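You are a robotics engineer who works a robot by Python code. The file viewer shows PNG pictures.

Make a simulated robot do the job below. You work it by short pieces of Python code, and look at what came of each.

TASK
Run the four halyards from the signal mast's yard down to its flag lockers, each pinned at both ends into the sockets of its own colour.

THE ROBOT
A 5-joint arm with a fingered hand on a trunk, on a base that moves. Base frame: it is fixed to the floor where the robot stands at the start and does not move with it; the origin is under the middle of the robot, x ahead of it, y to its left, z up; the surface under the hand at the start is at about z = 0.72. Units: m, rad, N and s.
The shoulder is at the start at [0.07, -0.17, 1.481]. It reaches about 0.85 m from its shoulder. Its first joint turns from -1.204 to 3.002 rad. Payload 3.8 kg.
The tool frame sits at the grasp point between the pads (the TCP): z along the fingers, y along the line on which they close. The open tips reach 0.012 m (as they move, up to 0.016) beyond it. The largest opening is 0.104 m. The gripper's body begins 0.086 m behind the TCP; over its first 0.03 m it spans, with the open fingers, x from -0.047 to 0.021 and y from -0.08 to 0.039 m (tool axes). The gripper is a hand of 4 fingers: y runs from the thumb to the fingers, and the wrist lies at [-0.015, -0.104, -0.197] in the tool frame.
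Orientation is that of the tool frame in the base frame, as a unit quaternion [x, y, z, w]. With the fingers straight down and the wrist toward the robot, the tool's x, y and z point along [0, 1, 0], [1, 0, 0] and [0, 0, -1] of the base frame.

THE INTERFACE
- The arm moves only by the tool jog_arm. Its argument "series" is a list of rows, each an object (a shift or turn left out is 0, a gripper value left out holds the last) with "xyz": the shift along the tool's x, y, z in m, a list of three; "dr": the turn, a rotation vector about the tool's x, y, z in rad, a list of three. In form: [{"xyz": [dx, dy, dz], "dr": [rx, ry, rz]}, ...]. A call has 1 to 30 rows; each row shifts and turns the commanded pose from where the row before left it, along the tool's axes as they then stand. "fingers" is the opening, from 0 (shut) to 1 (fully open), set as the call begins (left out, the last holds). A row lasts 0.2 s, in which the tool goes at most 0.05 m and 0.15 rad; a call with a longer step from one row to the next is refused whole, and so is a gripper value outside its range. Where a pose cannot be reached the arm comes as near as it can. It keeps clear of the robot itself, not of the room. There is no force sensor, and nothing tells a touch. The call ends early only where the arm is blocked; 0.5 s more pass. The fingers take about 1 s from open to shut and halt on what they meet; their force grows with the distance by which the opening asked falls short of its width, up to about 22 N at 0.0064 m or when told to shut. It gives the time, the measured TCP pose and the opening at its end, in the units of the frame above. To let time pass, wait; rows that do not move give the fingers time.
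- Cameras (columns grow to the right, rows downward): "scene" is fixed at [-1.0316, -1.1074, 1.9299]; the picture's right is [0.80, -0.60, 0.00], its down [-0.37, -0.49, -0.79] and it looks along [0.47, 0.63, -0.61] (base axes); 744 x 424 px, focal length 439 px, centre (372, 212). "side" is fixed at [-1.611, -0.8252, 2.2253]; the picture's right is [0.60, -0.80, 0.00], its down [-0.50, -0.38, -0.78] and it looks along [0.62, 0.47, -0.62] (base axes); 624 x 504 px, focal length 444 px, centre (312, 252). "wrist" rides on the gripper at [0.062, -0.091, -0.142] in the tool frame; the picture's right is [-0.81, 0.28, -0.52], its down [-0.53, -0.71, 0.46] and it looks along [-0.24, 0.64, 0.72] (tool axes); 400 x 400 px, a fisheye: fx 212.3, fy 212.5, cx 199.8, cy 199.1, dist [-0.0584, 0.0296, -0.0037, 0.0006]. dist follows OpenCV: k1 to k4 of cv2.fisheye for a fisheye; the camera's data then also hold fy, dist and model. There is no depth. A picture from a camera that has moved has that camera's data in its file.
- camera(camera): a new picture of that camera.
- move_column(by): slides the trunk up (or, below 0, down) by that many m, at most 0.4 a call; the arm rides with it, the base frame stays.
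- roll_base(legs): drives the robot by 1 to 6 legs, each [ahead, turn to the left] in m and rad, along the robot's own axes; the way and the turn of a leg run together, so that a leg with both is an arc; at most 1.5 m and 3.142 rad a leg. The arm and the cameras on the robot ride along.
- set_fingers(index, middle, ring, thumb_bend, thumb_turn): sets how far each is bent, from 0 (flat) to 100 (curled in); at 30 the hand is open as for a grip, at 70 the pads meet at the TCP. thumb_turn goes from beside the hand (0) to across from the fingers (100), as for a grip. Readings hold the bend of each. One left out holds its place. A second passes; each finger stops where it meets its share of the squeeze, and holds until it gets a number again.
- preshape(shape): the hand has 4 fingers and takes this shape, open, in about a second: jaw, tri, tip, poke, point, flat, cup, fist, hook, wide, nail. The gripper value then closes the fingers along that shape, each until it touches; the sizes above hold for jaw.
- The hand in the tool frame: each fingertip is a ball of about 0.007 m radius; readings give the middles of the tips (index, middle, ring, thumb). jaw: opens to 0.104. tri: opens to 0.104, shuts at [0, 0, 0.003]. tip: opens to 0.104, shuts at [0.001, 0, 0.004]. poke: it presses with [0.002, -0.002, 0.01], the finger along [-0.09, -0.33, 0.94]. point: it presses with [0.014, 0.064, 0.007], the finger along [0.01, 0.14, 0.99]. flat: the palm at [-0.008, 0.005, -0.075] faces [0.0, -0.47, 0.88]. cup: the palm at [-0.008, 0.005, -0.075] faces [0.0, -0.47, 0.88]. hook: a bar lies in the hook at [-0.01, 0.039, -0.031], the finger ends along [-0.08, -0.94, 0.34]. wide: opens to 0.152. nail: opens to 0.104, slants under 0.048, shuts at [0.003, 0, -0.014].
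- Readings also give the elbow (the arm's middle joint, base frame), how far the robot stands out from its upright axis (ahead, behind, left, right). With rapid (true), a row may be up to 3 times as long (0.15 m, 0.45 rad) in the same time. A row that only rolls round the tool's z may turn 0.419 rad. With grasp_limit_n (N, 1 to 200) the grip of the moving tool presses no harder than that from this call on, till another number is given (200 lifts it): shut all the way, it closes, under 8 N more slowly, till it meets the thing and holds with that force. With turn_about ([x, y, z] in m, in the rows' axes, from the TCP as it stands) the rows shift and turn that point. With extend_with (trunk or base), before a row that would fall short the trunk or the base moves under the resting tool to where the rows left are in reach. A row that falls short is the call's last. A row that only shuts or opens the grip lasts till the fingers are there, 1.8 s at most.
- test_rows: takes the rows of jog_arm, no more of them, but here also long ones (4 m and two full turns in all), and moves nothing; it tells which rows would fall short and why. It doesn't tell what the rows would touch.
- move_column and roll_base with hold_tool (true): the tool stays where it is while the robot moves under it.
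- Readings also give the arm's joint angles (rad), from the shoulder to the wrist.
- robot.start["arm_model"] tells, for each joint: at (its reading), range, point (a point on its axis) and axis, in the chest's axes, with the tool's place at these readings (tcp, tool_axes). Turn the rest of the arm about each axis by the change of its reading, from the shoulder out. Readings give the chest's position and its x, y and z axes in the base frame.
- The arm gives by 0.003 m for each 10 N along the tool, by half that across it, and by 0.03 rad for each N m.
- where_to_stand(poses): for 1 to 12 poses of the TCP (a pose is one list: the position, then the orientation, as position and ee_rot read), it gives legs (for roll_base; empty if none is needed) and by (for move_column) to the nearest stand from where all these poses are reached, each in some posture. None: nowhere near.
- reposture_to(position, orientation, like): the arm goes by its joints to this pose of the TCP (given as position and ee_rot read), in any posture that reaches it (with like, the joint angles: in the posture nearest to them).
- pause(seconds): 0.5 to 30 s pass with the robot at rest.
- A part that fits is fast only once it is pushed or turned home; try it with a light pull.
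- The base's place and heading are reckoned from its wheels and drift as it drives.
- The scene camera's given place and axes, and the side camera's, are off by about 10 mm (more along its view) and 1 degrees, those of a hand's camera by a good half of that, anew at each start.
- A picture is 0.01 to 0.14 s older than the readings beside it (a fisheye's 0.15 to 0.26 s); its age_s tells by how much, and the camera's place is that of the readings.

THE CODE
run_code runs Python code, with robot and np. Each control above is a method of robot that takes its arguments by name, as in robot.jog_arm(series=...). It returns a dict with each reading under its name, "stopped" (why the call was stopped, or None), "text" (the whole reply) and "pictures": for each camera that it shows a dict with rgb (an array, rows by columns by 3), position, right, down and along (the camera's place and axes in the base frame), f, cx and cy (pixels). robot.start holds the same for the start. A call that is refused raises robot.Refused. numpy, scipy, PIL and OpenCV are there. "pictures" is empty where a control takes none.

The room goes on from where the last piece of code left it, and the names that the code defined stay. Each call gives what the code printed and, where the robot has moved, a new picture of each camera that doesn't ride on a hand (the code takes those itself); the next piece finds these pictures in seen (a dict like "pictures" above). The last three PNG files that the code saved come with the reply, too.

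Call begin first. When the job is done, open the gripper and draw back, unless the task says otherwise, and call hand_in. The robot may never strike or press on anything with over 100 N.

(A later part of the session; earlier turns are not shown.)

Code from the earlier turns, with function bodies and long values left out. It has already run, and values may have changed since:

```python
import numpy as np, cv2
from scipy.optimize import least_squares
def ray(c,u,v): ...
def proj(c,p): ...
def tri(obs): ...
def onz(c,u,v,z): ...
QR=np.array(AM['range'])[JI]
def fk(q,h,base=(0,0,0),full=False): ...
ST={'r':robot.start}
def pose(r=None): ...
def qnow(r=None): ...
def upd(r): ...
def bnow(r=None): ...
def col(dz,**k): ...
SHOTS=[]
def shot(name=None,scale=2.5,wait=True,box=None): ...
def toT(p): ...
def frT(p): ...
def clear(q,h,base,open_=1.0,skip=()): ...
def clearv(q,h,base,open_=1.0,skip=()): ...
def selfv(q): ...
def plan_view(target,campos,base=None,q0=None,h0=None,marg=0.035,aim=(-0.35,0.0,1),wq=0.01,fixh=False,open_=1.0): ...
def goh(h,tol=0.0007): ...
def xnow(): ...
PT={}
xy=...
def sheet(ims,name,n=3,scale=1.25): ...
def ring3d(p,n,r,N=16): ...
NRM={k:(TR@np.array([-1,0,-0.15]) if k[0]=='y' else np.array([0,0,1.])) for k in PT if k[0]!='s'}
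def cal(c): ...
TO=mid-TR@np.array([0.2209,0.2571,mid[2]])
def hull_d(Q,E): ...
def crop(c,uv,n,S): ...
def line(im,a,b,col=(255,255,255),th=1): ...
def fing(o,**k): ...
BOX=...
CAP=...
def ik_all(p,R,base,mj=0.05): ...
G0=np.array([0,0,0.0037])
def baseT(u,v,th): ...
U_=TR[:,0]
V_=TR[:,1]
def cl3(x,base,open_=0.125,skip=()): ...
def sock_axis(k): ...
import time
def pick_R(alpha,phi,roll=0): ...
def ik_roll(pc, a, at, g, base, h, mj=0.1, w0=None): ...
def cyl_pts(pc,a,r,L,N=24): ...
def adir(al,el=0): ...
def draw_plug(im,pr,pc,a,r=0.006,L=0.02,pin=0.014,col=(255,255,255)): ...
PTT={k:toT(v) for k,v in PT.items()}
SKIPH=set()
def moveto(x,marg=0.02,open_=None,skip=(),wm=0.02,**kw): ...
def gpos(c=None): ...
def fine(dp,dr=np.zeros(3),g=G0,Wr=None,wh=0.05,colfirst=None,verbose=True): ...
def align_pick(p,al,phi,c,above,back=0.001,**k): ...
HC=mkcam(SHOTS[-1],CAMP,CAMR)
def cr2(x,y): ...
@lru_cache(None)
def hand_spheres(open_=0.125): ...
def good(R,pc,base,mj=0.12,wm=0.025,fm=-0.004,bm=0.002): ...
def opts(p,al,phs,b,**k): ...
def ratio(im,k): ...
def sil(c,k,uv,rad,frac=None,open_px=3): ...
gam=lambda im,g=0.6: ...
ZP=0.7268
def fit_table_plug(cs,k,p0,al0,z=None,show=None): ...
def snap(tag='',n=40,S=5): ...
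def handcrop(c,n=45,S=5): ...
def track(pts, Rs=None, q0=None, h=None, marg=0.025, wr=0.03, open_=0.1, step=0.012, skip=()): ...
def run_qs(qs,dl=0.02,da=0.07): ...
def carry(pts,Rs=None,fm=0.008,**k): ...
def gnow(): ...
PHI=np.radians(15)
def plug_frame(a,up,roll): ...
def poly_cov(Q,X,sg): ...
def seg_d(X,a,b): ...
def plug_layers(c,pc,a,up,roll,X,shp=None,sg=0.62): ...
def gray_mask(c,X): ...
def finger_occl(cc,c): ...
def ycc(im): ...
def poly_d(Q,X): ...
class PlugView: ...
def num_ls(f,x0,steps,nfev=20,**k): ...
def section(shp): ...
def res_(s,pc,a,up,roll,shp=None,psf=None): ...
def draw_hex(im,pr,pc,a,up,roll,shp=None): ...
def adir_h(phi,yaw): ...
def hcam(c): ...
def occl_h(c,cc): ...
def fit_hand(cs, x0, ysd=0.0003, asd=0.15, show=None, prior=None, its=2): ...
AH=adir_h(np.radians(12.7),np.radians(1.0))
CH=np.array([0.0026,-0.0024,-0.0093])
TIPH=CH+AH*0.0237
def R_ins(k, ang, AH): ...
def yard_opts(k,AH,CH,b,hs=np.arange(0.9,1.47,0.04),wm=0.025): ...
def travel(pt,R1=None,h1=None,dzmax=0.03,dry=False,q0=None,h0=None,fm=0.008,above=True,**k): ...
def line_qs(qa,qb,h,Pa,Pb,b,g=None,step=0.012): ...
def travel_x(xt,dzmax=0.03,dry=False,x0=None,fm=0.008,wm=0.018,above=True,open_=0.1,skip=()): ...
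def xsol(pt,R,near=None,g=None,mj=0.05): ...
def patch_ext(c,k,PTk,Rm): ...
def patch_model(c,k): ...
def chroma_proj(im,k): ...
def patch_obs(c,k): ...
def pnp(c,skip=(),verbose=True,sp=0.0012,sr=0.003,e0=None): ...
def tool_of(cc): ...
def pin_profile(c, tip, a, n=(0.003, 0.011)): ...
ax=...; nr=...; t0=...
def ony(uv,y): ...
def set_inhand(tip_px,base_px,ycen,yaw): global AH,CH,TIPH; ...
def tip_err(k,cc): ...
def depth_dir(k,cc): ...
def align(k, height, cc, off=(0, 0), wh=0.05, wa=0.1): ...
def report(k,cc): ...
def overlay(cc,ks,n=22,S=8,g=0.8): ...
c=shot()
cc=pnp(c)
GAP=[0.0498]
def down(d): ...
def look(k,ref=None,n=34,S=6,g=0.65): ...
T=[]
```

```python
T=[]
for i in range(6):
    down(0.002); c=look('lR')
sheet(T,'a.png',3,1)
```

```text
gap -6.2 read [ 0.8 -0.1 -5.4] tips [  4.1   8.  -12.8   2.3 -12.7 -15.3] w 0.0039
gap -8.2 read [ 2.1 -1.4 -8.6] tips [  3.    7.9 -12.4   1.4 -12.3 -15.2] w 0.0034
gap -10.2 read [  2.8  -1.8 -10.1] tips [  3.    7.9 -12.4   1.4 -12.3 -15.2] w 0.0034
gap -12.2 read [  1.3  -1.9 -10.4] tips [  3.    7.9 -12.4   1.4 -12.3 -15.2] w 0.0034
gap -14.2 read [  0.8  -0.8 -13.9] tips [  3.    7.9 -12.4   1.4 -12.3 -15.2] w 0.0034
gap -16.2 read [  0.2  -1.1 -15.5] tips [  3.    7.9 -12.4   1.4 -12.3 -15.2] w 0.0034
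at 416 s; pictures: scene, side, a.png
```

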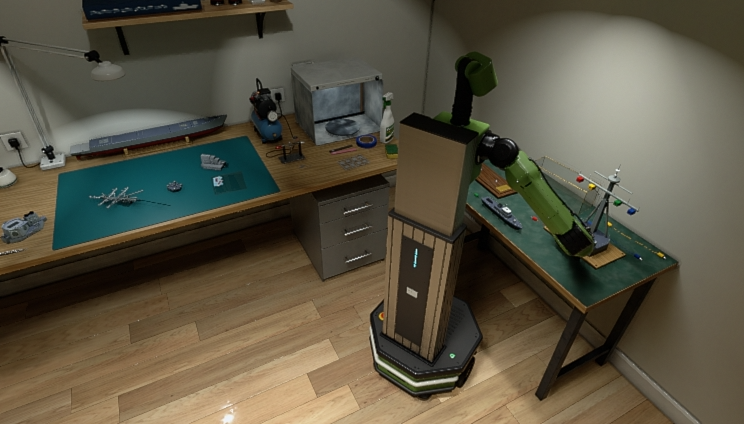

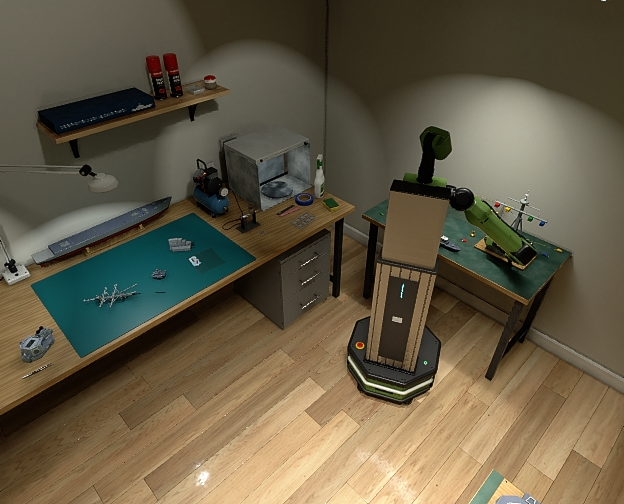

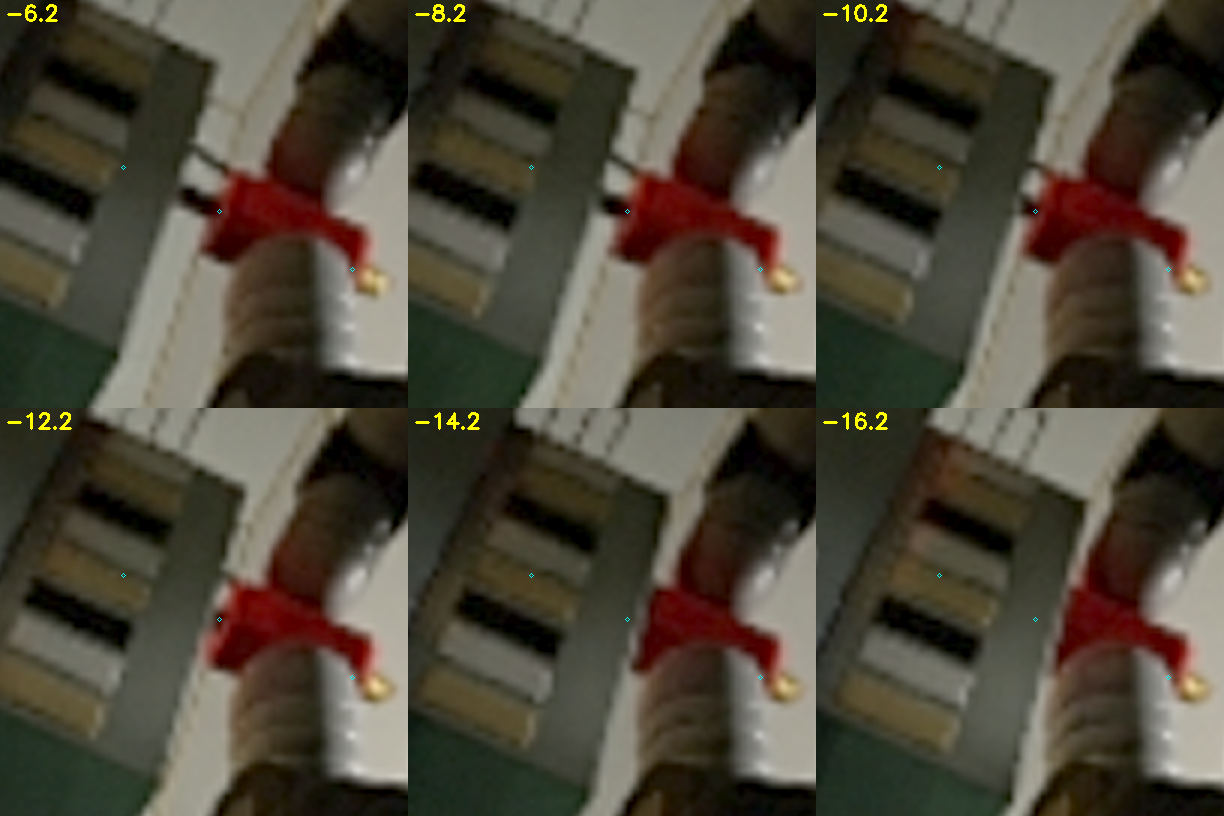

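```python
def ferrule(c,guess=None):
    im=c['rgb'].astype(float); uv=proj(HC,CH-AH*0.013) if guess is None else guess; u,v=np.round(uv).astype(int); s=im[v-6:v+7,u-6:u+8]
    w=np.clip(np.minimum(s[...,0],s[...,1]*1.15)-s[...,2]-25,0,None)*(s[...,1]>0.55*s[...,0]); yy,xx=np.mgrid[v-6:v+7,u-6:u+8]; return np.array([(w*xx).sum(),(w*yy).sum()])/max(w.sum(),1e-6)
print([ferrule(s).round(1).tolist() for s in SHOTS[-12:]])
T=[]
for i in range(3):
    down(0.0013); c=look('lR'); print(ferrule(c))
sheet(T,'a.png',3,1); shot('b.png',2,wait=False)
```

```text
[[225.2, 241.6], [225.2, 241.6], [225.2, 241.6], [225.2, 241.7], [225.6, 241.7], [225.9, 241.6], [226.0, 242.2], [226.4, 241.9], [226.7, 242.1], [226.9, 241.9], [226.8, 242.0], [226.9, 241.9]]
gap -17.5 read [  1.4   0.1 -16.5] tips [  3.    7.9 -12.4   0.9 -11.5 -14.9] w 0.0034
[227.9405 242.586 ]
gap -18.8 read [  1.3   0.1 -16.8] tips [  3.    7.9 -12.4   0.9 -13.1 -14.2] w 0.0034
[228.2798 242.7208]
gap -20.1 read [  0.4  -1.5 -16.5] tips [  3.8   7.5 -13.    0.1 -12.4 -14.6] w 0.0035
[229.7097 243.1568]
at 419 s; pictures: scene, side, a.png, b.png
```

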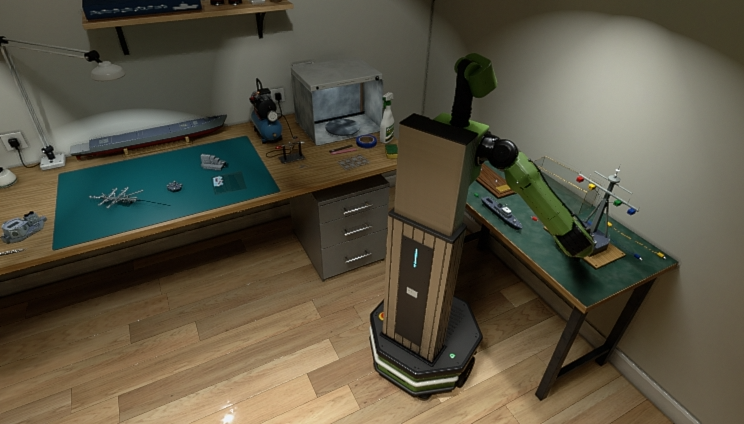

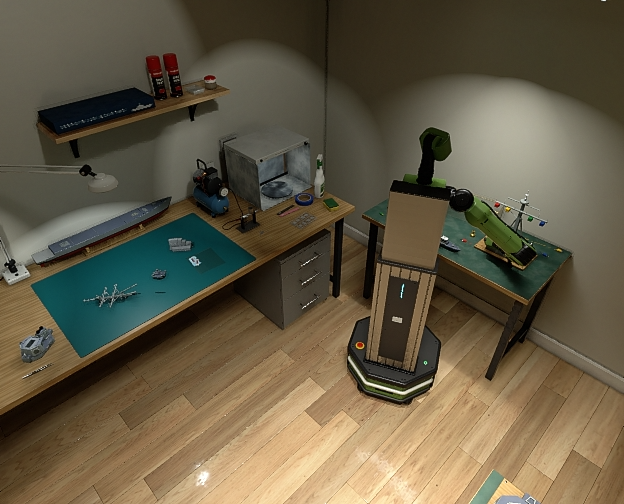

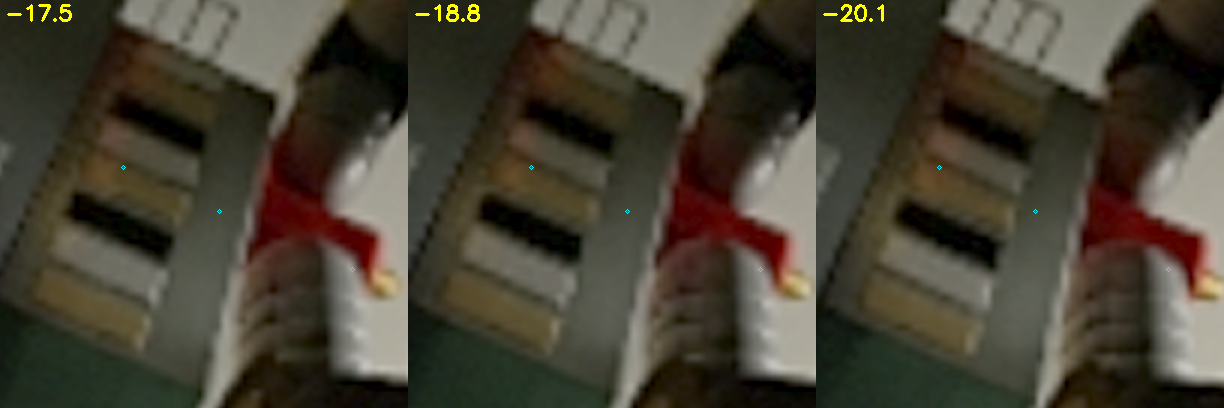

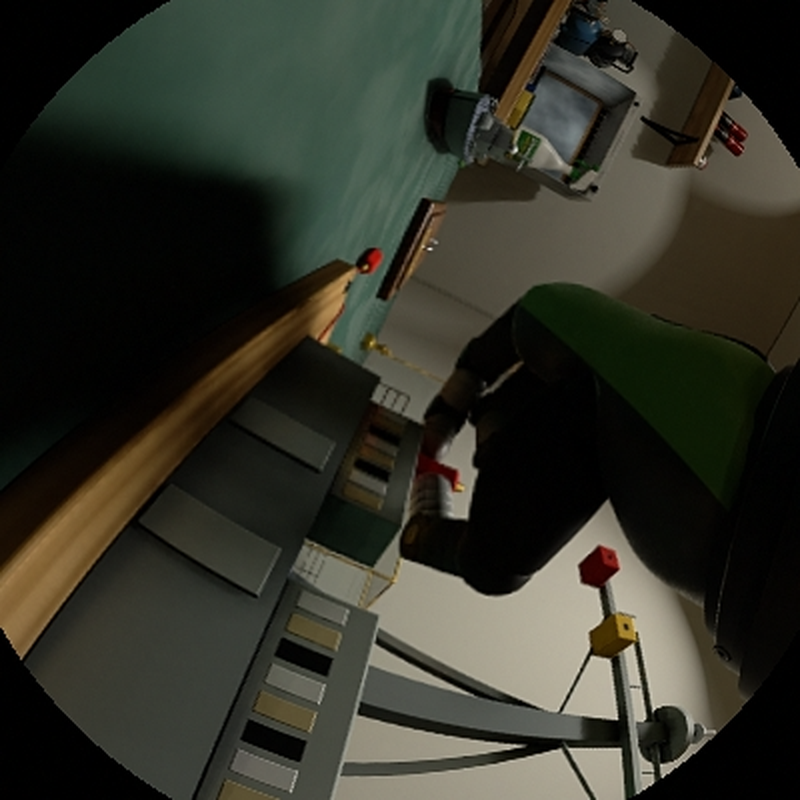

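```python
T=[]
for d in (-0.003,-0.002,-0.0015,-0.0015):
    down(d); c=look('lR'); print(ferrule(c))
sheet(T,'a.png',4,0.8)
```

```text
gap -17.1 read [  0.6   0.4 -16.1] tips [  3.8   7.5 -13.    0.1 -12.4 -14.6] w 0.0035
[229.3663 242.9935]
gap -15.1 read [  1.7  -1.6 -15.4] tips [  5.4   8.  -12.1   4.3 -13.4 -14.6] w 0.0035
[227.9977 243.4352]
gap -13.6 read [  0.7  -2.  -13.9] tips [  5.1   8.6 -11.8   5.6 -12.5 -13.4] w 0.0035
[226.9574 242.8994]
gap -12.1 read [  1.5  -1.1 -12.6] tips [  4.2   8.2 -12.8   5.2 -13.1 -14.7] w 0.0031
[225.7809 241.8728]
at 424 s; pictures: scene, side, a.png
```

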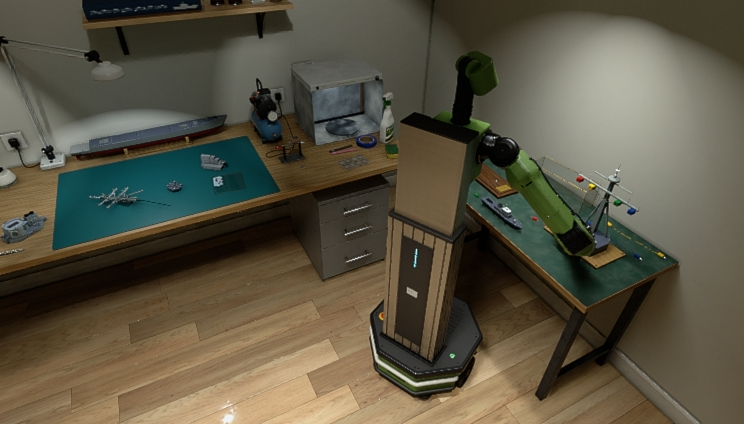

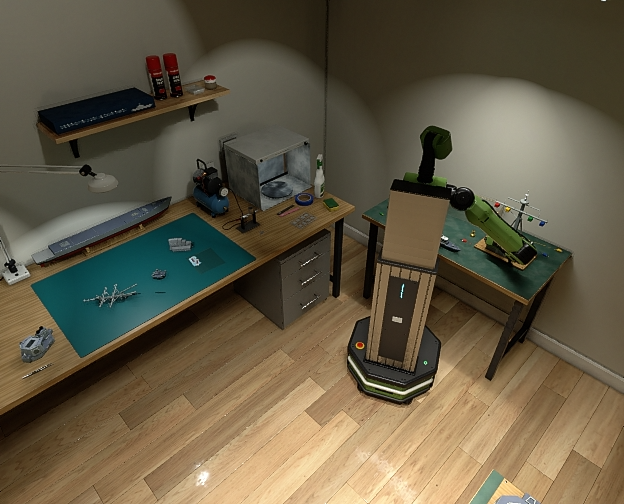

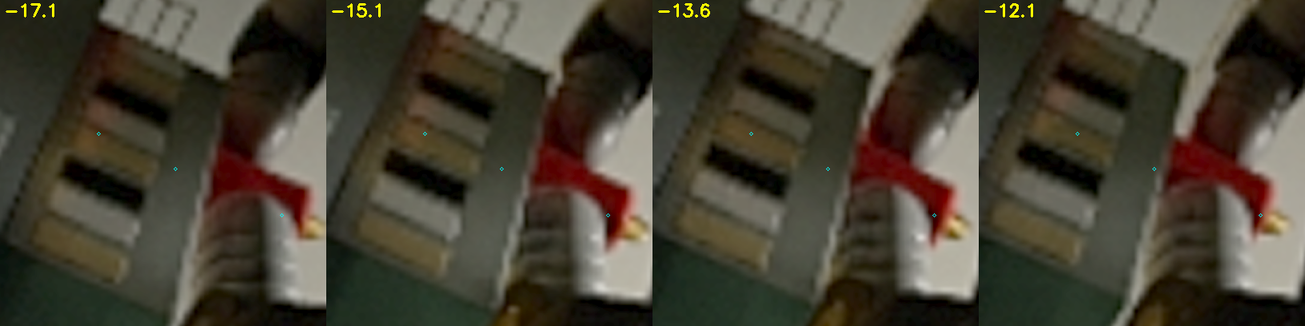

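```python
T=[]
down(0.0075); c=look('lR'); print(ferrule(c))
down(-0.003); fing(0.22,grasp_limit_n=5); c=look('lR'); print(ferrule(c))
p,R=pose(); back=-R[:,2]; back[2]=0; back/=np.linalg.norm(back)
col(0.004); fine(back*0.025,Wr=0.02*np.eye(3),wh=1); c=look('lR')
col(0.05); c=shot('b.png',2.5); cc=pnp(c,skip=('lR',))
sheet(T,'a.png',3,1)
```

```text
gap -19.6 read [  2.2  -1.  -16.7] tips [  2.6   8.  -12.    1.5 -12.8 -14.8] w 0.0032
[229.1125 243.314 ]
gap -16.6 read [  1.7  -0.8 -16.6] tips [  1.5  20.3 -12.3   1.3 -18.6 -14.8] w 0.0238
[229.9353 243.5745]
  fine dq [-0.0519  0.0289 -0.0421  0.1503 -0.0127  0.0002] left [ 0.1382  0.0555 -0.2022] [ 1.4 -0.2  5.4]
gap -16.6 read [-21.8  -8.7 -13.2] tips [  1.9  19.2 -13.3   1.3 -18.6 -14.8] w 0.0238
 pnp [('yYh', [0.0, 0.0]), ('lYp', [-0.1, 0.2]), ('lGp', [0.1, -0.4]), ('lBp', [-0.1, 0.1])] e [-0.6  2.2 -1.1  1.6 -0.3 -0.3]
at 431 s; pictures: scene, side, b.png, a.png
```

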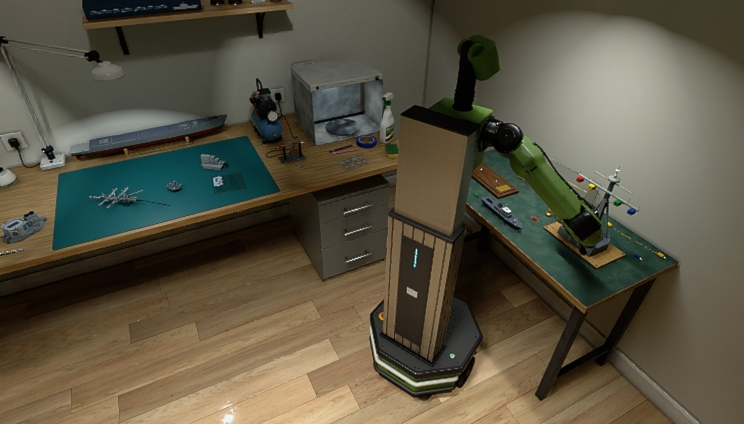

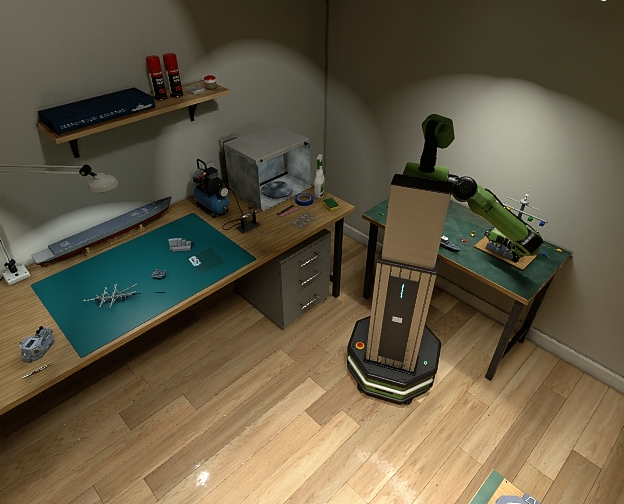

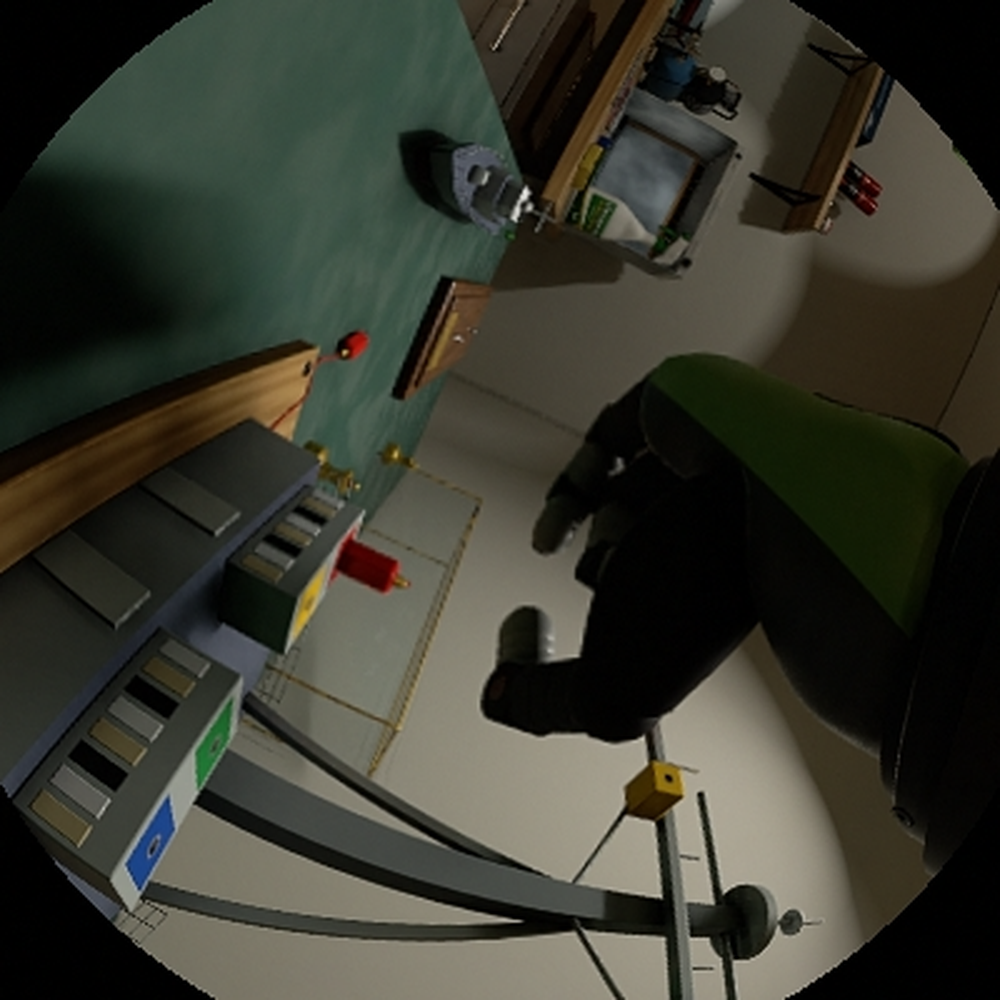

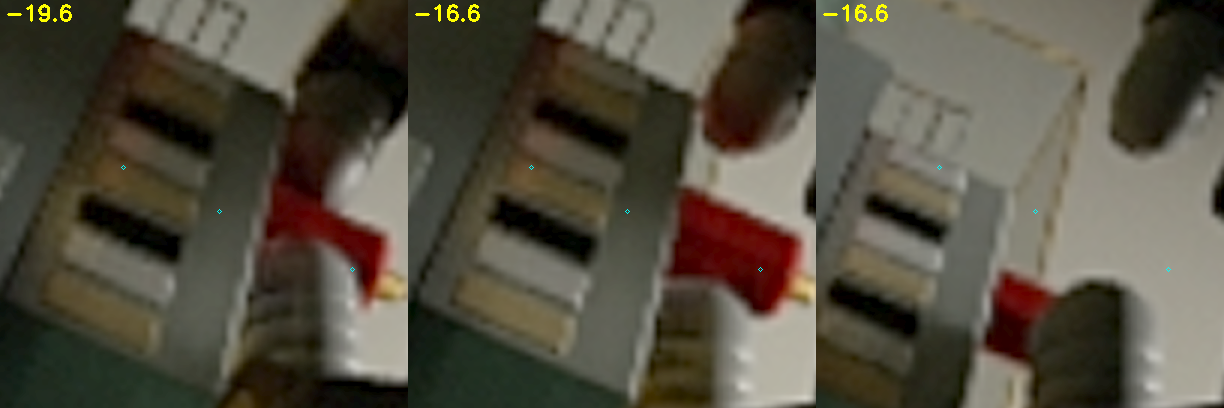

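```python
def add_plug(k):
    p=PTT[k]; a=np.array([-1,0,0]) if k[0]=='y' else np.array([0,0,1]); CAP['p'+k]=(p+a*0.006,p+a*0.02,0.0068); SKIPH.add(k)
add_plug('lR')
p=onz(cc,352/2.5,345/2.5,ZP); print(toT(p))
T=[]
try: p,al=fit_table_plug([cc],'R',p,108,z=ZP,show=T)
except Exception as e: print(e); al=108
for a_ in (100,110,120): print(a_,[(x.round(2),np.round(cl3(x,bnow(),0.24),3)) for x in good(pick_R(a_,PHI),p+[0,0,0.002],bnow(),mj=0.04,bm=-0.005,wm=0.015)])
x=plan_view(p,frT([0.06,0.42,0.95]),aim=(-0.15,-0.15,1),q0=[-0.8,1.7,2.3,-0.6,2.0],h0=1.15,marg=0.05,wq=0.03,open_=0.24)
if moveto(x,marg=0.03):
    c=shot('a.png',2.5); cc=pnp(c); p,al=fit_table_plug([cc],'R',p,108,z=ZP,show=T); sheet(T,'b.png',2,1)
```

```text
[0.1895 0.4634 0.7269]
plug [0.1896 0.4591 0.7269] alpha 106.9 res 0.16
100 [(array([-0.86,  2.36,  2.33, -0.73,  2.76,  1.02]), array([0.002, 0.012, 0.052, 0.217]))]
110 [(array([-0.78,  2.25,  2.29, -0.55,  2.51,  1.01]), array([0.002, 0.012, 0.052, 0.235]))]
120 [(array([-0.74,  2.19,  2.23, -0.36,  2.32,  1.  ]), array([0.002, 0.012, 0.052, 0.241]))]
view q [-1.0919  2.3298  2.2085 -0.6712  2.1003  1.2055] cam [0.0581 0.4094 0.9515] tcp [0.1633 0.3841 0.812 ] dist 0.265 aimerr 4 (0.05, 'ship', 10)
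 pnp [('yRh', [-0.0, 0.0]), ('lYh', [-0.0, -0.0]), ('lGp', [0.1, 0.0]), ('lBp', [0.0, 0.0])] e [ 1.2  1.2 -0.9 -0.   0.5  2.2]
plug [0.1888 0.4605 0.7269] alpha 102.7 res 0.14
at 441 s; pictures: scene, side, a.png, b.png
```

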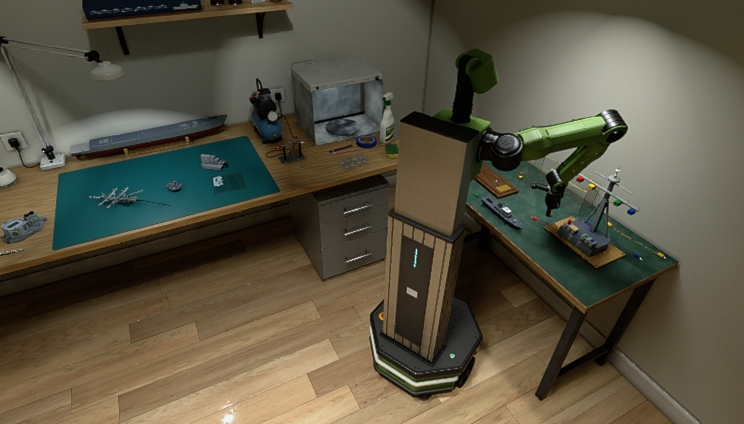

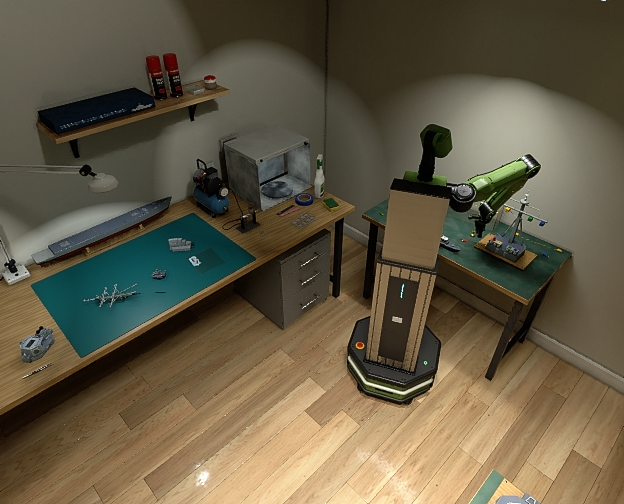

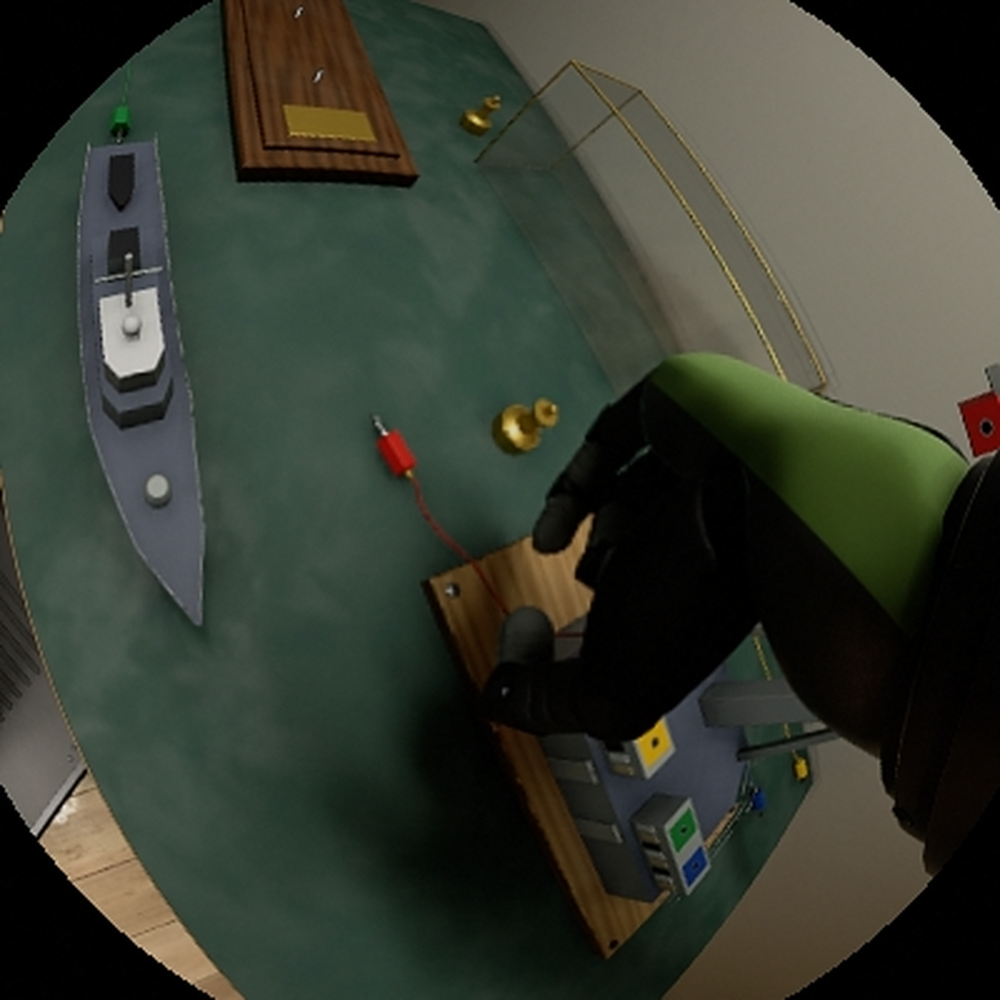

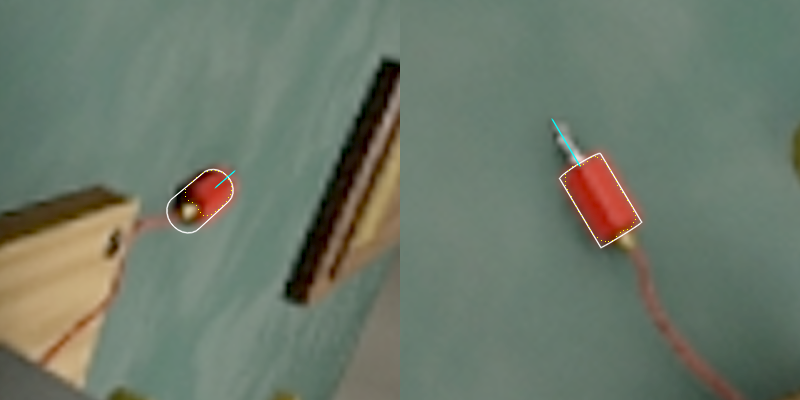

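```python
BOX['ship']=([0.048,0.405,0.7],[0.105,0.70,0.765]); BOX['shipS']=([0.055,0.49,0.7],[0.098,0.61,0.835])
xs=good(pick_R(al,PHI),p+[0,0,0.002],bnow(),mj=0.04,bm=-0.005,wm=0.015); xg=xs[0]; print(xg,cl3(xg,bnow(),0.24))
yo=yard_opts('yR',AH,CH,bnow(),wm=0.015)
for g,ang,x,c_ in yo: print('  ',g,ang,x.round(2),np.round(c_,3))
xy=[x for ang,x in ik_roll(PT['yR']-0.0737*U_,U_,AH,CH,bnow(),1.44) if abs(ang-20)<20]; print(xy)
xm=xg+[0,0,0,0,0,0.13]
travel_x(xy[0],x0=xm,dry=True,dzmax=0.02)
def pick(k,p,al,phi,back=0.001,hover=0.018,flip=False,zt=0.7268):
    # flip: pin toward the tool's -x
    fing(0.24,grasp_limit_n=5); ah=lambda a:a-180 if flip else a
    xs=good(pick_R(ah(al),phi),np.r_[p[:2],0.729],bnow(),mj=0.04,bm=-0.005,wm=0.015)
    if not xs: print('no posture'); return None
    xg=min(xs,key=lambda x:np.abs(x-xnow()).sum())
    if not moveto(xg+[0,0,0,0,0,hover],marg=0.016,wm=0.015): return None
    return xg
T=[]
xg=pick('R',p,al,PHI)
c=shot(); p,al2=fit_table_plug([cal(c)],'R',p,al,z=ZP,show=T); print(toT(gpos(c)[0])); sheet(T,'a.png',1,1)
```

```text
Traceback (most recent call last):
  File "code73", line 3, in <module>
    xs=good(pick_R(al,PHI),p+[0,0,0.002],bnow(),mj=0.04,bm=-0.005,wm=0.015); xg=xs[0]; print(xg,cl3(xg,bnow(),0.24))
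                                                                                ~~^^^
IndexError: list index out of range
at 441 s; pictures: none, as the robot has not moved
```

```python
for a_ in (103,108,113):
  for ph in (12,15,18):
    R=pick_R(a_,np.radians(ph)); print(a_,ph,[(x.round(2),np.round(cl3(x,bnow(),0.24),3),clear(x[:5],x[5],bnow(),0.24,('table',))) for x in ik_all(np.r_[p[:2],0.729]-R@G0,R,bnow(),0.03)])
cA=pnp(SHOTS[-2],verbose=False); 
print(tri([(cA,553/2.5,222/2.5),(cc,129/2.5,257/2.5)]))
print(toT(tri([(cA,553/2.5,222/2.5),(cc,129/2.5,257/2.5)])[0]),toT(tri([(cA,529/2.5,208/2.5),(cc,131/2.5,325/2.5)])[0]),toT(tri([(cA,476/2.5,174/2.5),(cc,158/2.5,489/2.5)])[0]))
```

```text
103 12 [(array([-0.88,  2.41,  2.32, -0.73,  2.73,  1.02]), array([0.002, 0.013, 0.009, 0.216]), (0.009, 'shipS', 33))]
103 15 [(array([-0.83,  2.33,  2.33, -0.68,  2.69,  1.01]), array([0.002, 0.012, 0.014, 0.22 ]), (0.0142, 'shipS', 33))]
103 18 [(array([-0.79,  2.26,  2.33, -0.63,  2.65,  1.01]), array([0.002, 0.011, 0.02 , 0.224]), (0.0196, 'shipS', 33))]
108 12 [(array([-0.83,  2.35,  2.31, -0.64,  2.6 ,  1.01]), array([0.002, 0.013, 0.014, 0.224]), (0.0138, 'shipS', 33))]
108 15 [(array([-0.79,  2.28,  2.31, -0.59,  2.57,  1.01]), array([0.002, 0.012, 0.02 , 0.229]), (0.0197, 'shipS', 33))]
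108 18 [(array([-0.76,  2.21,  2.3 , -0.54,  2.53,  1.  ]), array([0.002, 0.011, 0.026, 0.234]), (0.0232, 'br2', 6))]
113 12 [(array([-0.8 ,  2.3 ,  2.29, -0.55,  2.49,  1.01]), array([0.002, 0.013, 0.02 , 0.233]), (0.0199, 'shipS', 33))]
113 15 [(array([-0.77,  2.23,  2.28, -0.5 ,  2.46,  1.01]), array([0.002, 0.012, 0.026, 0.238]), (0.0222, 'br2', 26))]
113 18 [(array([-0.74,  2.17,  2.27, -0.44,  2.44,  1.  ]), array([0.002, 0.011, 0.032, 0.24 ]), (0.0217, 'br2', 26))]
(array([ 0.3694, -0.2154,  0.8004]), [[-0.0, 0.0], [-0.1, 0.0]])
[0.0697 0.5366 0.8006] [0.0695 0.5191 0.7834] [0.0696 0.4657 0.7536]
at 441 s; pictures: none, as the robot has not moved
```

```python
BOX['ship']=([0.046,0.405,0.7],[0.096,0.70,0.757]); BOX['shipS']=([0.052,0.49,0.7],[0.09,0.60,0.808])
xs=good(pick_R(al,PHI),p+[0,0,0.002],bnow(),mj=0.04,bm=-0.005,wm=0.015); xg=xs[0]; print(xg,cl3(xg,bnow(),0.24))
yo=yard_opts('yR',AH,CH,bnow(),wm=0.015)
for g,ang,x,c_ in yo: print('  ',g,ang,x.round(2),np.round(c_,3))
xy=[x for ang,x in ik_roll(PT['yR']-0.0737*U_,U_,AH,CH,bnow(),1.47,mj=0.03) if abs(ang-20)<20]; print(xy)
xm=xg+[0,0,0,0,0,0.13]
if xy: travel_x(xy[0],x0=xm,dry=True,dzmax=0.02)
def pick(k,p,al,phi,back=0.001,hover=0.018,flip=False,zt=0.7268):
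    # flip: pin toward the tool's -x
    fing(0.24,grasp_limit_n=5); ah=lambda a:a-180 if flip else a
    xs=good(pick_R(ah(al),phi),np.r_[p[:2],0.729],bnow(),mj=0.04,bm=-0.005,wm=0.015)
    if not xs: print('no posture'); return None
    xg=min(xs,key=lambda x:np.abs(x-xnow()).sum())
    if not moveto(xg+[0,0,0,0,0,hover],marg=0.016,wm=0.015): return None
    return xg
for th in (0,12,27):
  for ub in (-0.33,-0.40,-0.46):
    for vb in (0.48,0.56,0.64):
        b=baseT(ub,vb,th); o=[(ang,x) for g,ang,x,c_ in yard_opts('yR',AH,CH,b,wm=0.02) if g<6 and ang<50]
        print(th,ub,vb,[x.round(2).tolist() for x in good(pick_R(al,PHI),np.r_[p[:2],0.729],b,mj=0.08,bm=-0.005,wm=0.015)],(o[0][0],o[0][1].round(2).tolist(),len(o)) if o else None)
```

```text
[-0.8328  2.3365  2.3285 -0.6861  2.6945  1.0127] (np.float64(0.0016452804988746966), np.float64(0.012187378451164474), np.float64(0.037749159752167895), np.float64(0.21899645672197693))
   3.9 19 [ 0.16  0.39  1.69 -1.8   2.09  1.42] [0.003 0.018 0.098 0.124]
   4.0 20 [ 0.14  0.36  1.58 -1.66  2.1   1.46] [0.003 0.018 0.098 0.117]
[array([-0.0471,  0.3469,  1.7785, -1.6822,  2.1693,  1.47  ])]
travel to [0.1762 0.3361 1.0531] q [-1.12  2.05  1.96 -0.3   2.5 ] h 1.47 clear [0.036 0.016 0.11  0.222] ms 0.02
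0 -0.33 0.48 [] (41, [0.51, -0.06, 1.54, -1.84, 1.73, 1.34], 4)
0 -0.33 0.56 [] (34, [0.51, 0.08, 1.55, -1.85, 1.66, 1.34], 4)
0 -0.33 0.64 [] (26, [0.51, 0.21, 1.52, -1.82, 1.6, 1.34], 4)
0 -0.4 0.48 [] None
0 -0.4 0.56 [] None
0 -0.4 0.64 [] None
0 -0.46 0.48 [] None
0 -0.46 0.56 [] None
0 -0.46 0.64 [] None
12 -0.33 0.48 [] (32, [0.37, 0.14, 1.62, -1.81, 1.86, 1.38], 3)
12 -0.33 0.56 [] (24, [0.34, 0.28, 1.62, -1.81, 1.81, 1.38], 3)
12 -0.33 0.64 [[-0.76, 2.18, 2.11, -0.27, 2.35, 1.01]] (15, [0.35, 0.44, 1.67, -1.88, 1.75, 1.34], 4)
12 -0.4 0.48 [] (32, [0.66, 0.16, 1.42, -1.9, 1.82, 1.3], 3)
12 -0.4 0.56 [] (25, [0.63, 0.29, 1.43, -1.89, 1.74, 1.3], 3)
12 -0.4 0.64 [[-0.68, 2.37, 1.89, -0.01, 2.54, 0.94]] (18, [0.61, 0.42, 1.4, -1.84, 1.66, 1.3], 2)
12 -0.46 0.48 [] None
12 -0.46 0.56 [] None
12 -0.46 0.64 [] None
27 -0.33 0.48 [[-0.83, 2.36, 2.3, -0.66, 2.72, 1.01]] (19, [0.19, 0.38, 1.65, -1.79, 2.08, 1.42], 2)
27 -0.33 0.56 [[-0.87, 1.89, 2.18, -0.55, 2.25, 1.07]] (9, [0.14, 0.55, 1.74, -1.9, 2.04, 1.38], 3)
27 -0.33 0.64 [[-0.88, 1.57, 1.95, -0.32, 1.93, 1.14]] (0, [0.04, 0.69, 1.7, -1.83, 2.04, 1.38], 3)
27 -0.4 0.48 [[-0.82, 2.43, 2.06, -0.41, 2.78, 1.0]] (19, [0.41, 0.41, 1.44, -1.79, 1.99, 1.38], 3)
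27 -0.4 0.56 [[-0.85, 2.08, 1.97, -0.34, 2.43, 1.05]] (10, [0.38, 0.56, 1.53, -1.88, 1.92, 1.34], 4)
27 -0.4 0.64 [[-0.87, 1.81, 1.8, -0.18, 2.16, 1.09]] (2, [0.3, 0.69, 1.49, -1.81, 1.89, 1.34], 4)
27 -0.46 0.48 [[-0.82, 2.48, 1.84, -0.18, 2.84, 0.97]] (20, [0.67, 0.44, 1.28, -1.86, 1.88, 1.3], 1)
27 -0.46 0.56 [[-0.84, 2.2, 1.77, -0.14, 2.56, 1.01]] (13, [0.61, 0.56, 1.28, -1.83, 1.82, 1.3], 1)
27 -0.46 0.64 [[-0.86, 1.97, 1.64, -0.01, 2.33, 1.05]] None
at 441 s; pictures: none, as the robot has not moved
```

```python
from scipy.sparse import lil_matrix
def Pg(x,b=None):
    p,R=fk(x[:5],x[5],bnow() if b is None else b); return p+R@G0
def opt_path(xa,xb,via=(),N=16,wp=3.0,marg=0.03,fmarg=0.015,open_=0.1,skip=(),init=None,b=None,nfev=40):
    b=bnow() if b is None else b; xa=np.array(xa);xb=np.array(xb); W=np.array([Pg(xa,b)]+[frT(v) for v in via]+[Pg(xb,b)])
    s=np.r_[0,np.cumsum(np.linalg.norm(np.diff(W,axis=0),axis=1)+1e-6)]; t=np.linspace(0,s[-1],N+2)[1:-1]; Pr=np.stack([np.interp(t,s,W[:,i]) for i in range(3)],1)
    X0=np.linspace(xa,xb,N+2)[1:-1] if init is None else init; sc=np.array([1,1,1,1,0.6,3.0])
    def node(x,j):
        v=clearv(x[:5],x[5],b,open_,skip)
        return np.r_[wp*(Pg(x,b)-Pr[j]),15*min(v[:-15].min()-fmarg,0),15*min(v[-15:].min()-marg,0),10*min(selfv(x[:5]).min()-0.05,0),min(x[2]-0.35,0)]
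    def f(z):
        X=z.reshape(N,6); F=np.vstack([xa,X,xb]); return np.r_[np.concatenate([node(X[j],j) for j in range(N)]),(np.diff(F,axis=0)*sc*0.35).ravel()]
    D=np.zeros(((N+1)*6,N*6))
    for j in range(N): D[6*j:6*j+6,6*j:6*j+6]=np.diag(sc*0.35); D[6*j+6:6*j+12,6*j:6*j+6]=-np.diag(sc*0.35)
    def jac(z):
        X=z.reshape(N,6); J=np.zeros((7*N,6*N))
        for j in range(N):
            f0=node(X[j],j)
            for i in range(6): x=X[j].copy();x[i]+=1e-4; J[7*j:7*j+7,6*j+i]=(node(x,j)-f0)/1e-4
        return np.vstack([J,D])
    lo=np.tile(np.r_[QR[:,0]+0.06,0.92],N);hi=np.tile(np.r_[QR[:,1]-0.06,1.48],N)
    r=least_squares(f,np.clip(X0.ravel(),lo+1e-3,hi-1e-3),jac=jac,bounds=(lo,hi),max_nfev=nfev,ftol=1e-4); X=np.vstack([xa,r.x.reshape(N,6),xb])
    return X
def stair(X,dz=0.012):
    # arm legs at fixed trunk height, trunk steps between; the hand stays within dz of the path
    Xd=np.vstack([np.linspace(X[i],X[i+1],int(max(np.abs(X[i+1]-X[i])[:5].max()/0.05,abs(X[i+1][5]-X[i][5])/0.004))+2)[:-1] for i in range(len(X)-1)]+[X[-1:]])
    plan=[];h=Xd[0][5];cur=[Xd[0][:5]]
    for i,x in enumerate(Xd[1:],1):
        if abs(x[5]-h)>dz:
            rest=Xd[i:,5]; hn=h+np.clip(2*(x[5]-h),rest.min()-h,rest.max()-h); plan+=[('q',np.array(cur),h),('h',hn)]; h=hn; cur=[cur[-1]]
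        cur.append(x[:5])
    plan+=[('q',np.array(cur),h),('h',Xd[-1][5])]; return plan
def check_plan(plan,anchor=None,open_=0.1,skip=()):
    b=bnow(); XX=[np.r_[q,p[2]] for p in plan if p[0]=='q' for q in p[1]]; C=np.array([cl3(x,b,open_,skip) for x in XX]); PP=np.array([toT(Pg(x,b)) for x in XX])
    print('plan: legs',len(plan),'clear',C.min(0).round(3),'box',PP.min(0).round(3),PP.max(0).round(3),'' if anchor is None else 'max reach of cord %.3f'%np.linalg.norm(PP-anchor,axis=1).max()); return C.min(0),PP
def run_plan(plan):
    for p in plan:
        if p[0]=='h': goh(p[1],tol=0.001)
        elif len(p[1])>1:
            v=p[1].copy(); v[0]=qnow()
            if not run_qs(v): return False
        if ST['r']['stopped']: print('STOPPED',ST['r']['stopped']); return False
    return True
xm=xg+[0,0,0,0,0,0.10]; t0=time.time()
X=opt_path(xm,xy[0],via=[[0.17,0.42,0.87]],N=18); print(X.round(2),time.time()-t0); pl=stair(X); check_plan(pl,PTT['lR']+[0,0,0.025]);
```

```text
[[-0.83  2.34  2.33 -0.69  2.69  1.11]
 [-0.8   2.21  2.35 -0.7   2.66  1.11]
 [-0.77  2.08  2.37 -0.71  2.63  1.12]
 [-0.74  1.94  2.39 -0.73  2.59  1.12]
 [-0.72  1.8   2.4  -0.76  2.55  1.13]
 [-0.7   1.66  2.41 -0.79  2.51  1.14]
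 [-0.68  1.52  2.42 -0.82  2.47  1.15]
 [-0.66  1.38  2.42 -0.85  2.43  1.16]
 [-0.62  1.25  2.42 -0.89  2.39  1.18]
 [-0.59  1.11  2.41 -0.93  2.36  1.19]
 [-0.55  0.98  2.39 -0.98  2.32  1.21]
 [-0.52  0.86  2.36 -1.04  2.29  1.24]
 [-0.47  0.75  2.33 -1.1   2.26  1.26]
 [-0.43  0.65  2.28 -1.18  2.24  1.29]
 [-0.38  0.56  2.22 -1.26  2.22  1.32]
 [-0.32  0.49  2.15 -1.34  2.2   1.36]
 [-0.26  0.44  2.07 -1.43  2.19  1.39]
 [-0.19  0.4   1.98 -1.51  2.18  1.42]
 [-0.12  0.37  1.88 -1.6   2.17  1.45]
 [-0.05  0.35  1.78 -1.68  2.17  1.47]] 1.7658727169036865
plan: legs 28 clear [0.061 0.057 0.108 0.11 ] box [0.171 0.372 0.829] [0.195 0.46  0.976] max reach of cord 0.171
at 441 s; pictures: none, as the robot has not moved
```

```python
def fit_pos(c,k,p0,al,show=None,asd=2.0):
    cc=cal(c); e=sil(cc,k,proj(cc,p0),0.03*212/np.linalg.norm(p0-cc['position']))
    if e is None: print('plug not seen'); return p0,al
    for A,B,r in occl_h(c,HC): e=e[seg_d(e,A,B)>r+0.5]
    s=least_squares(lambda x:np.r_[hull_d(proj(cc,cyl_pts(np.array([x[0],x[1],ZP]),adir(x[2]),0.0058,0.0190)),e),np.repeat((np.degrees(x[2])-al)/asd*0.15,20)],[p0[0],p0[1],np.radians(al)],loss='soft_l1',f_scale=0.4,x_scale=[.002,.002,.1])
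    p=np.array([s.x[0],s.x[1],ZP]); g=gpos(c)[0]; print('plug',toT(p),'alpha',round(np.degrees(s.x[2]),1),'hand minus plug',((toT(g)-toT(p))*1000).round(1))
    if show is not None:
        uv=proj(cc,p); im,pr=crop(cc,uv,40,5); im=gam(im); draw_plug(im,pr,p,adir(s.x[2]))
        for q in (e-uv)*5+200: cv2.circle(im,tuple(q.astype(int)),0,(255,255,0))
        show.append(im)
    return p,np.degrees(s.x[2])
def centre(k,p,al,phi,back=0.001,flip=False):
    c=shot(); p,_=fit_pos(c,k,p,al,T)
    align_pick(p,al-180*flip,phi,c,0.7375,back=back)
    c=shot(); p,_=fit_pos(c,k,p,al,T); e=gpos(c)[0]-p+back*adir(np.radians(al-180*flip))
    if np.linalg.norm(e[:2])>0.0015:
        align_pick(p,al-180*flip,phi,c,0.7375,back=back); c=shot(); p,_=fit_pos(c,k,p,al,T)
    return p,c
def grab(lift=0.012):
    z=(gpos(SHOTS[-1])[0][2]+gpos()[0][2])/2-TO[2]
    col(0.7265-z); c=snap('touch')
    fing(0,grasp_limit_n=5); upd(robot.pause(seconds=1.0)); c=snap('shut')
    col(0.008); col(lift); fing(0,grasp_limit_n=12); c=snap('up'); return ST['r']['width']>0.002
T=[]
xg=pick('R',p,al,PHI)
if xg is not None:
    p,c=centre('R',p,al,PHI)
sheet(T,'a.png',3,1)
```

```text
plug [0.1895 0.4597 0.7269] alpha 104.7 hand minus plug [-0.9  1.3 22.8]
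  fine dq [-0.0044 -0.0102 -0.0085  0.0081 -0.01   -0.0095] left [-0.0033 -0.0159  0.0237] [-0.1  0.1 -0. ]
plug [0.1882 0.4595 0.7269] alpha 107.3 hand minus plug [ 1.4 -1.   8.2]
at 450 s; pictures: scene, side, a.png
```

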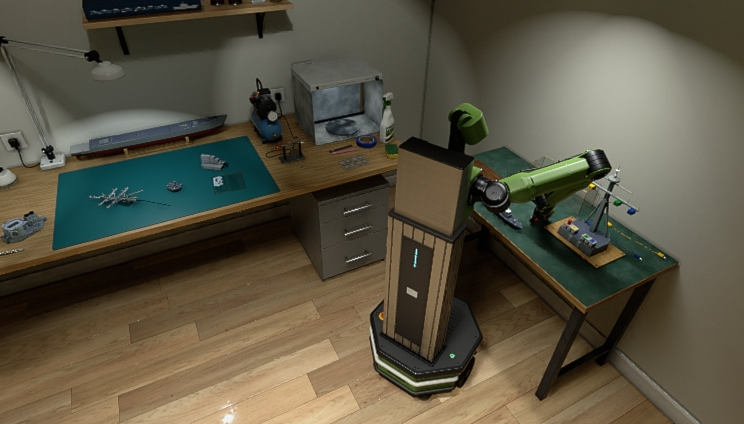

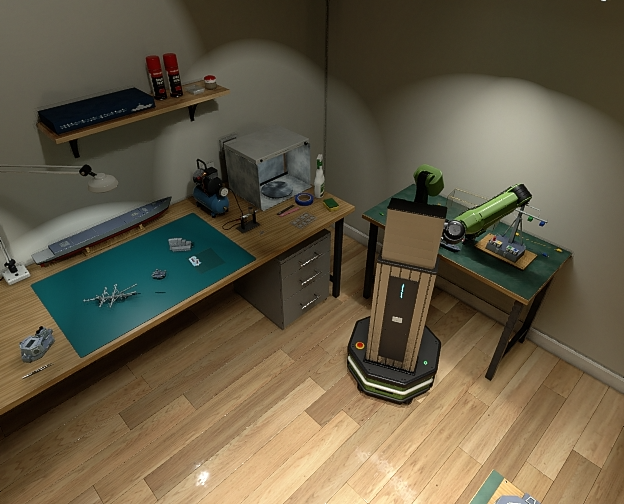

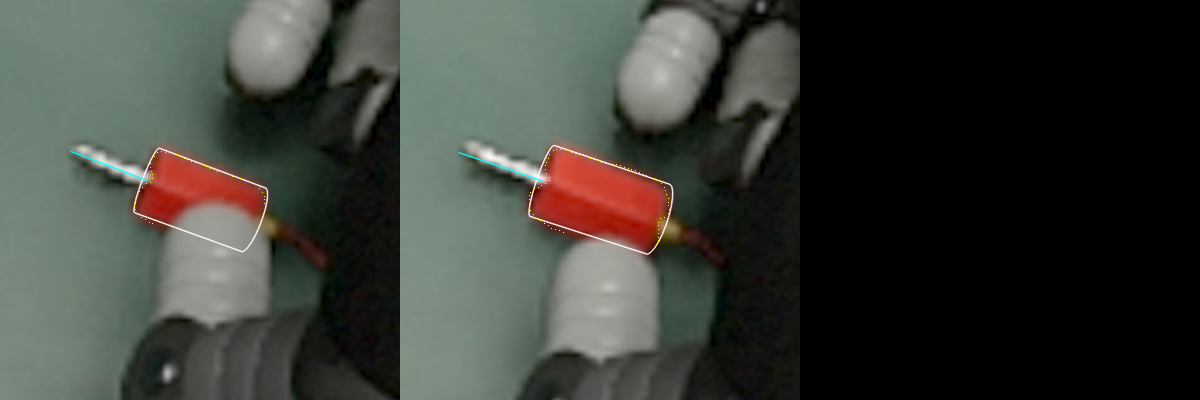

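```python
T=[]
print(grab())
sheet(T,'a.png',3,1)
```

```text
touch w 0.0249 tips [ 0.0015  0.02   -0.0144  0.0024 -0.0199 -0.0155] g [0.1899 0.4592 0.7282] 0.7269 h 1.013
shut w 0.0084 tips [ 0.0028  0.0097 -0.0135  0.0032 -0.0119 -0.0147] g [0.1897 0.4591 0.7282] 0.7269 h 1.0129
up w 0.0064 tips [ 0.0027  0.0088 -0.0136  0.0032 -0.0119 -0.0147] g [0.1898 0.4581 0.7465] 0.7467 h 1.0311
True
at 457 s; pictures: scene, side, a.png
```

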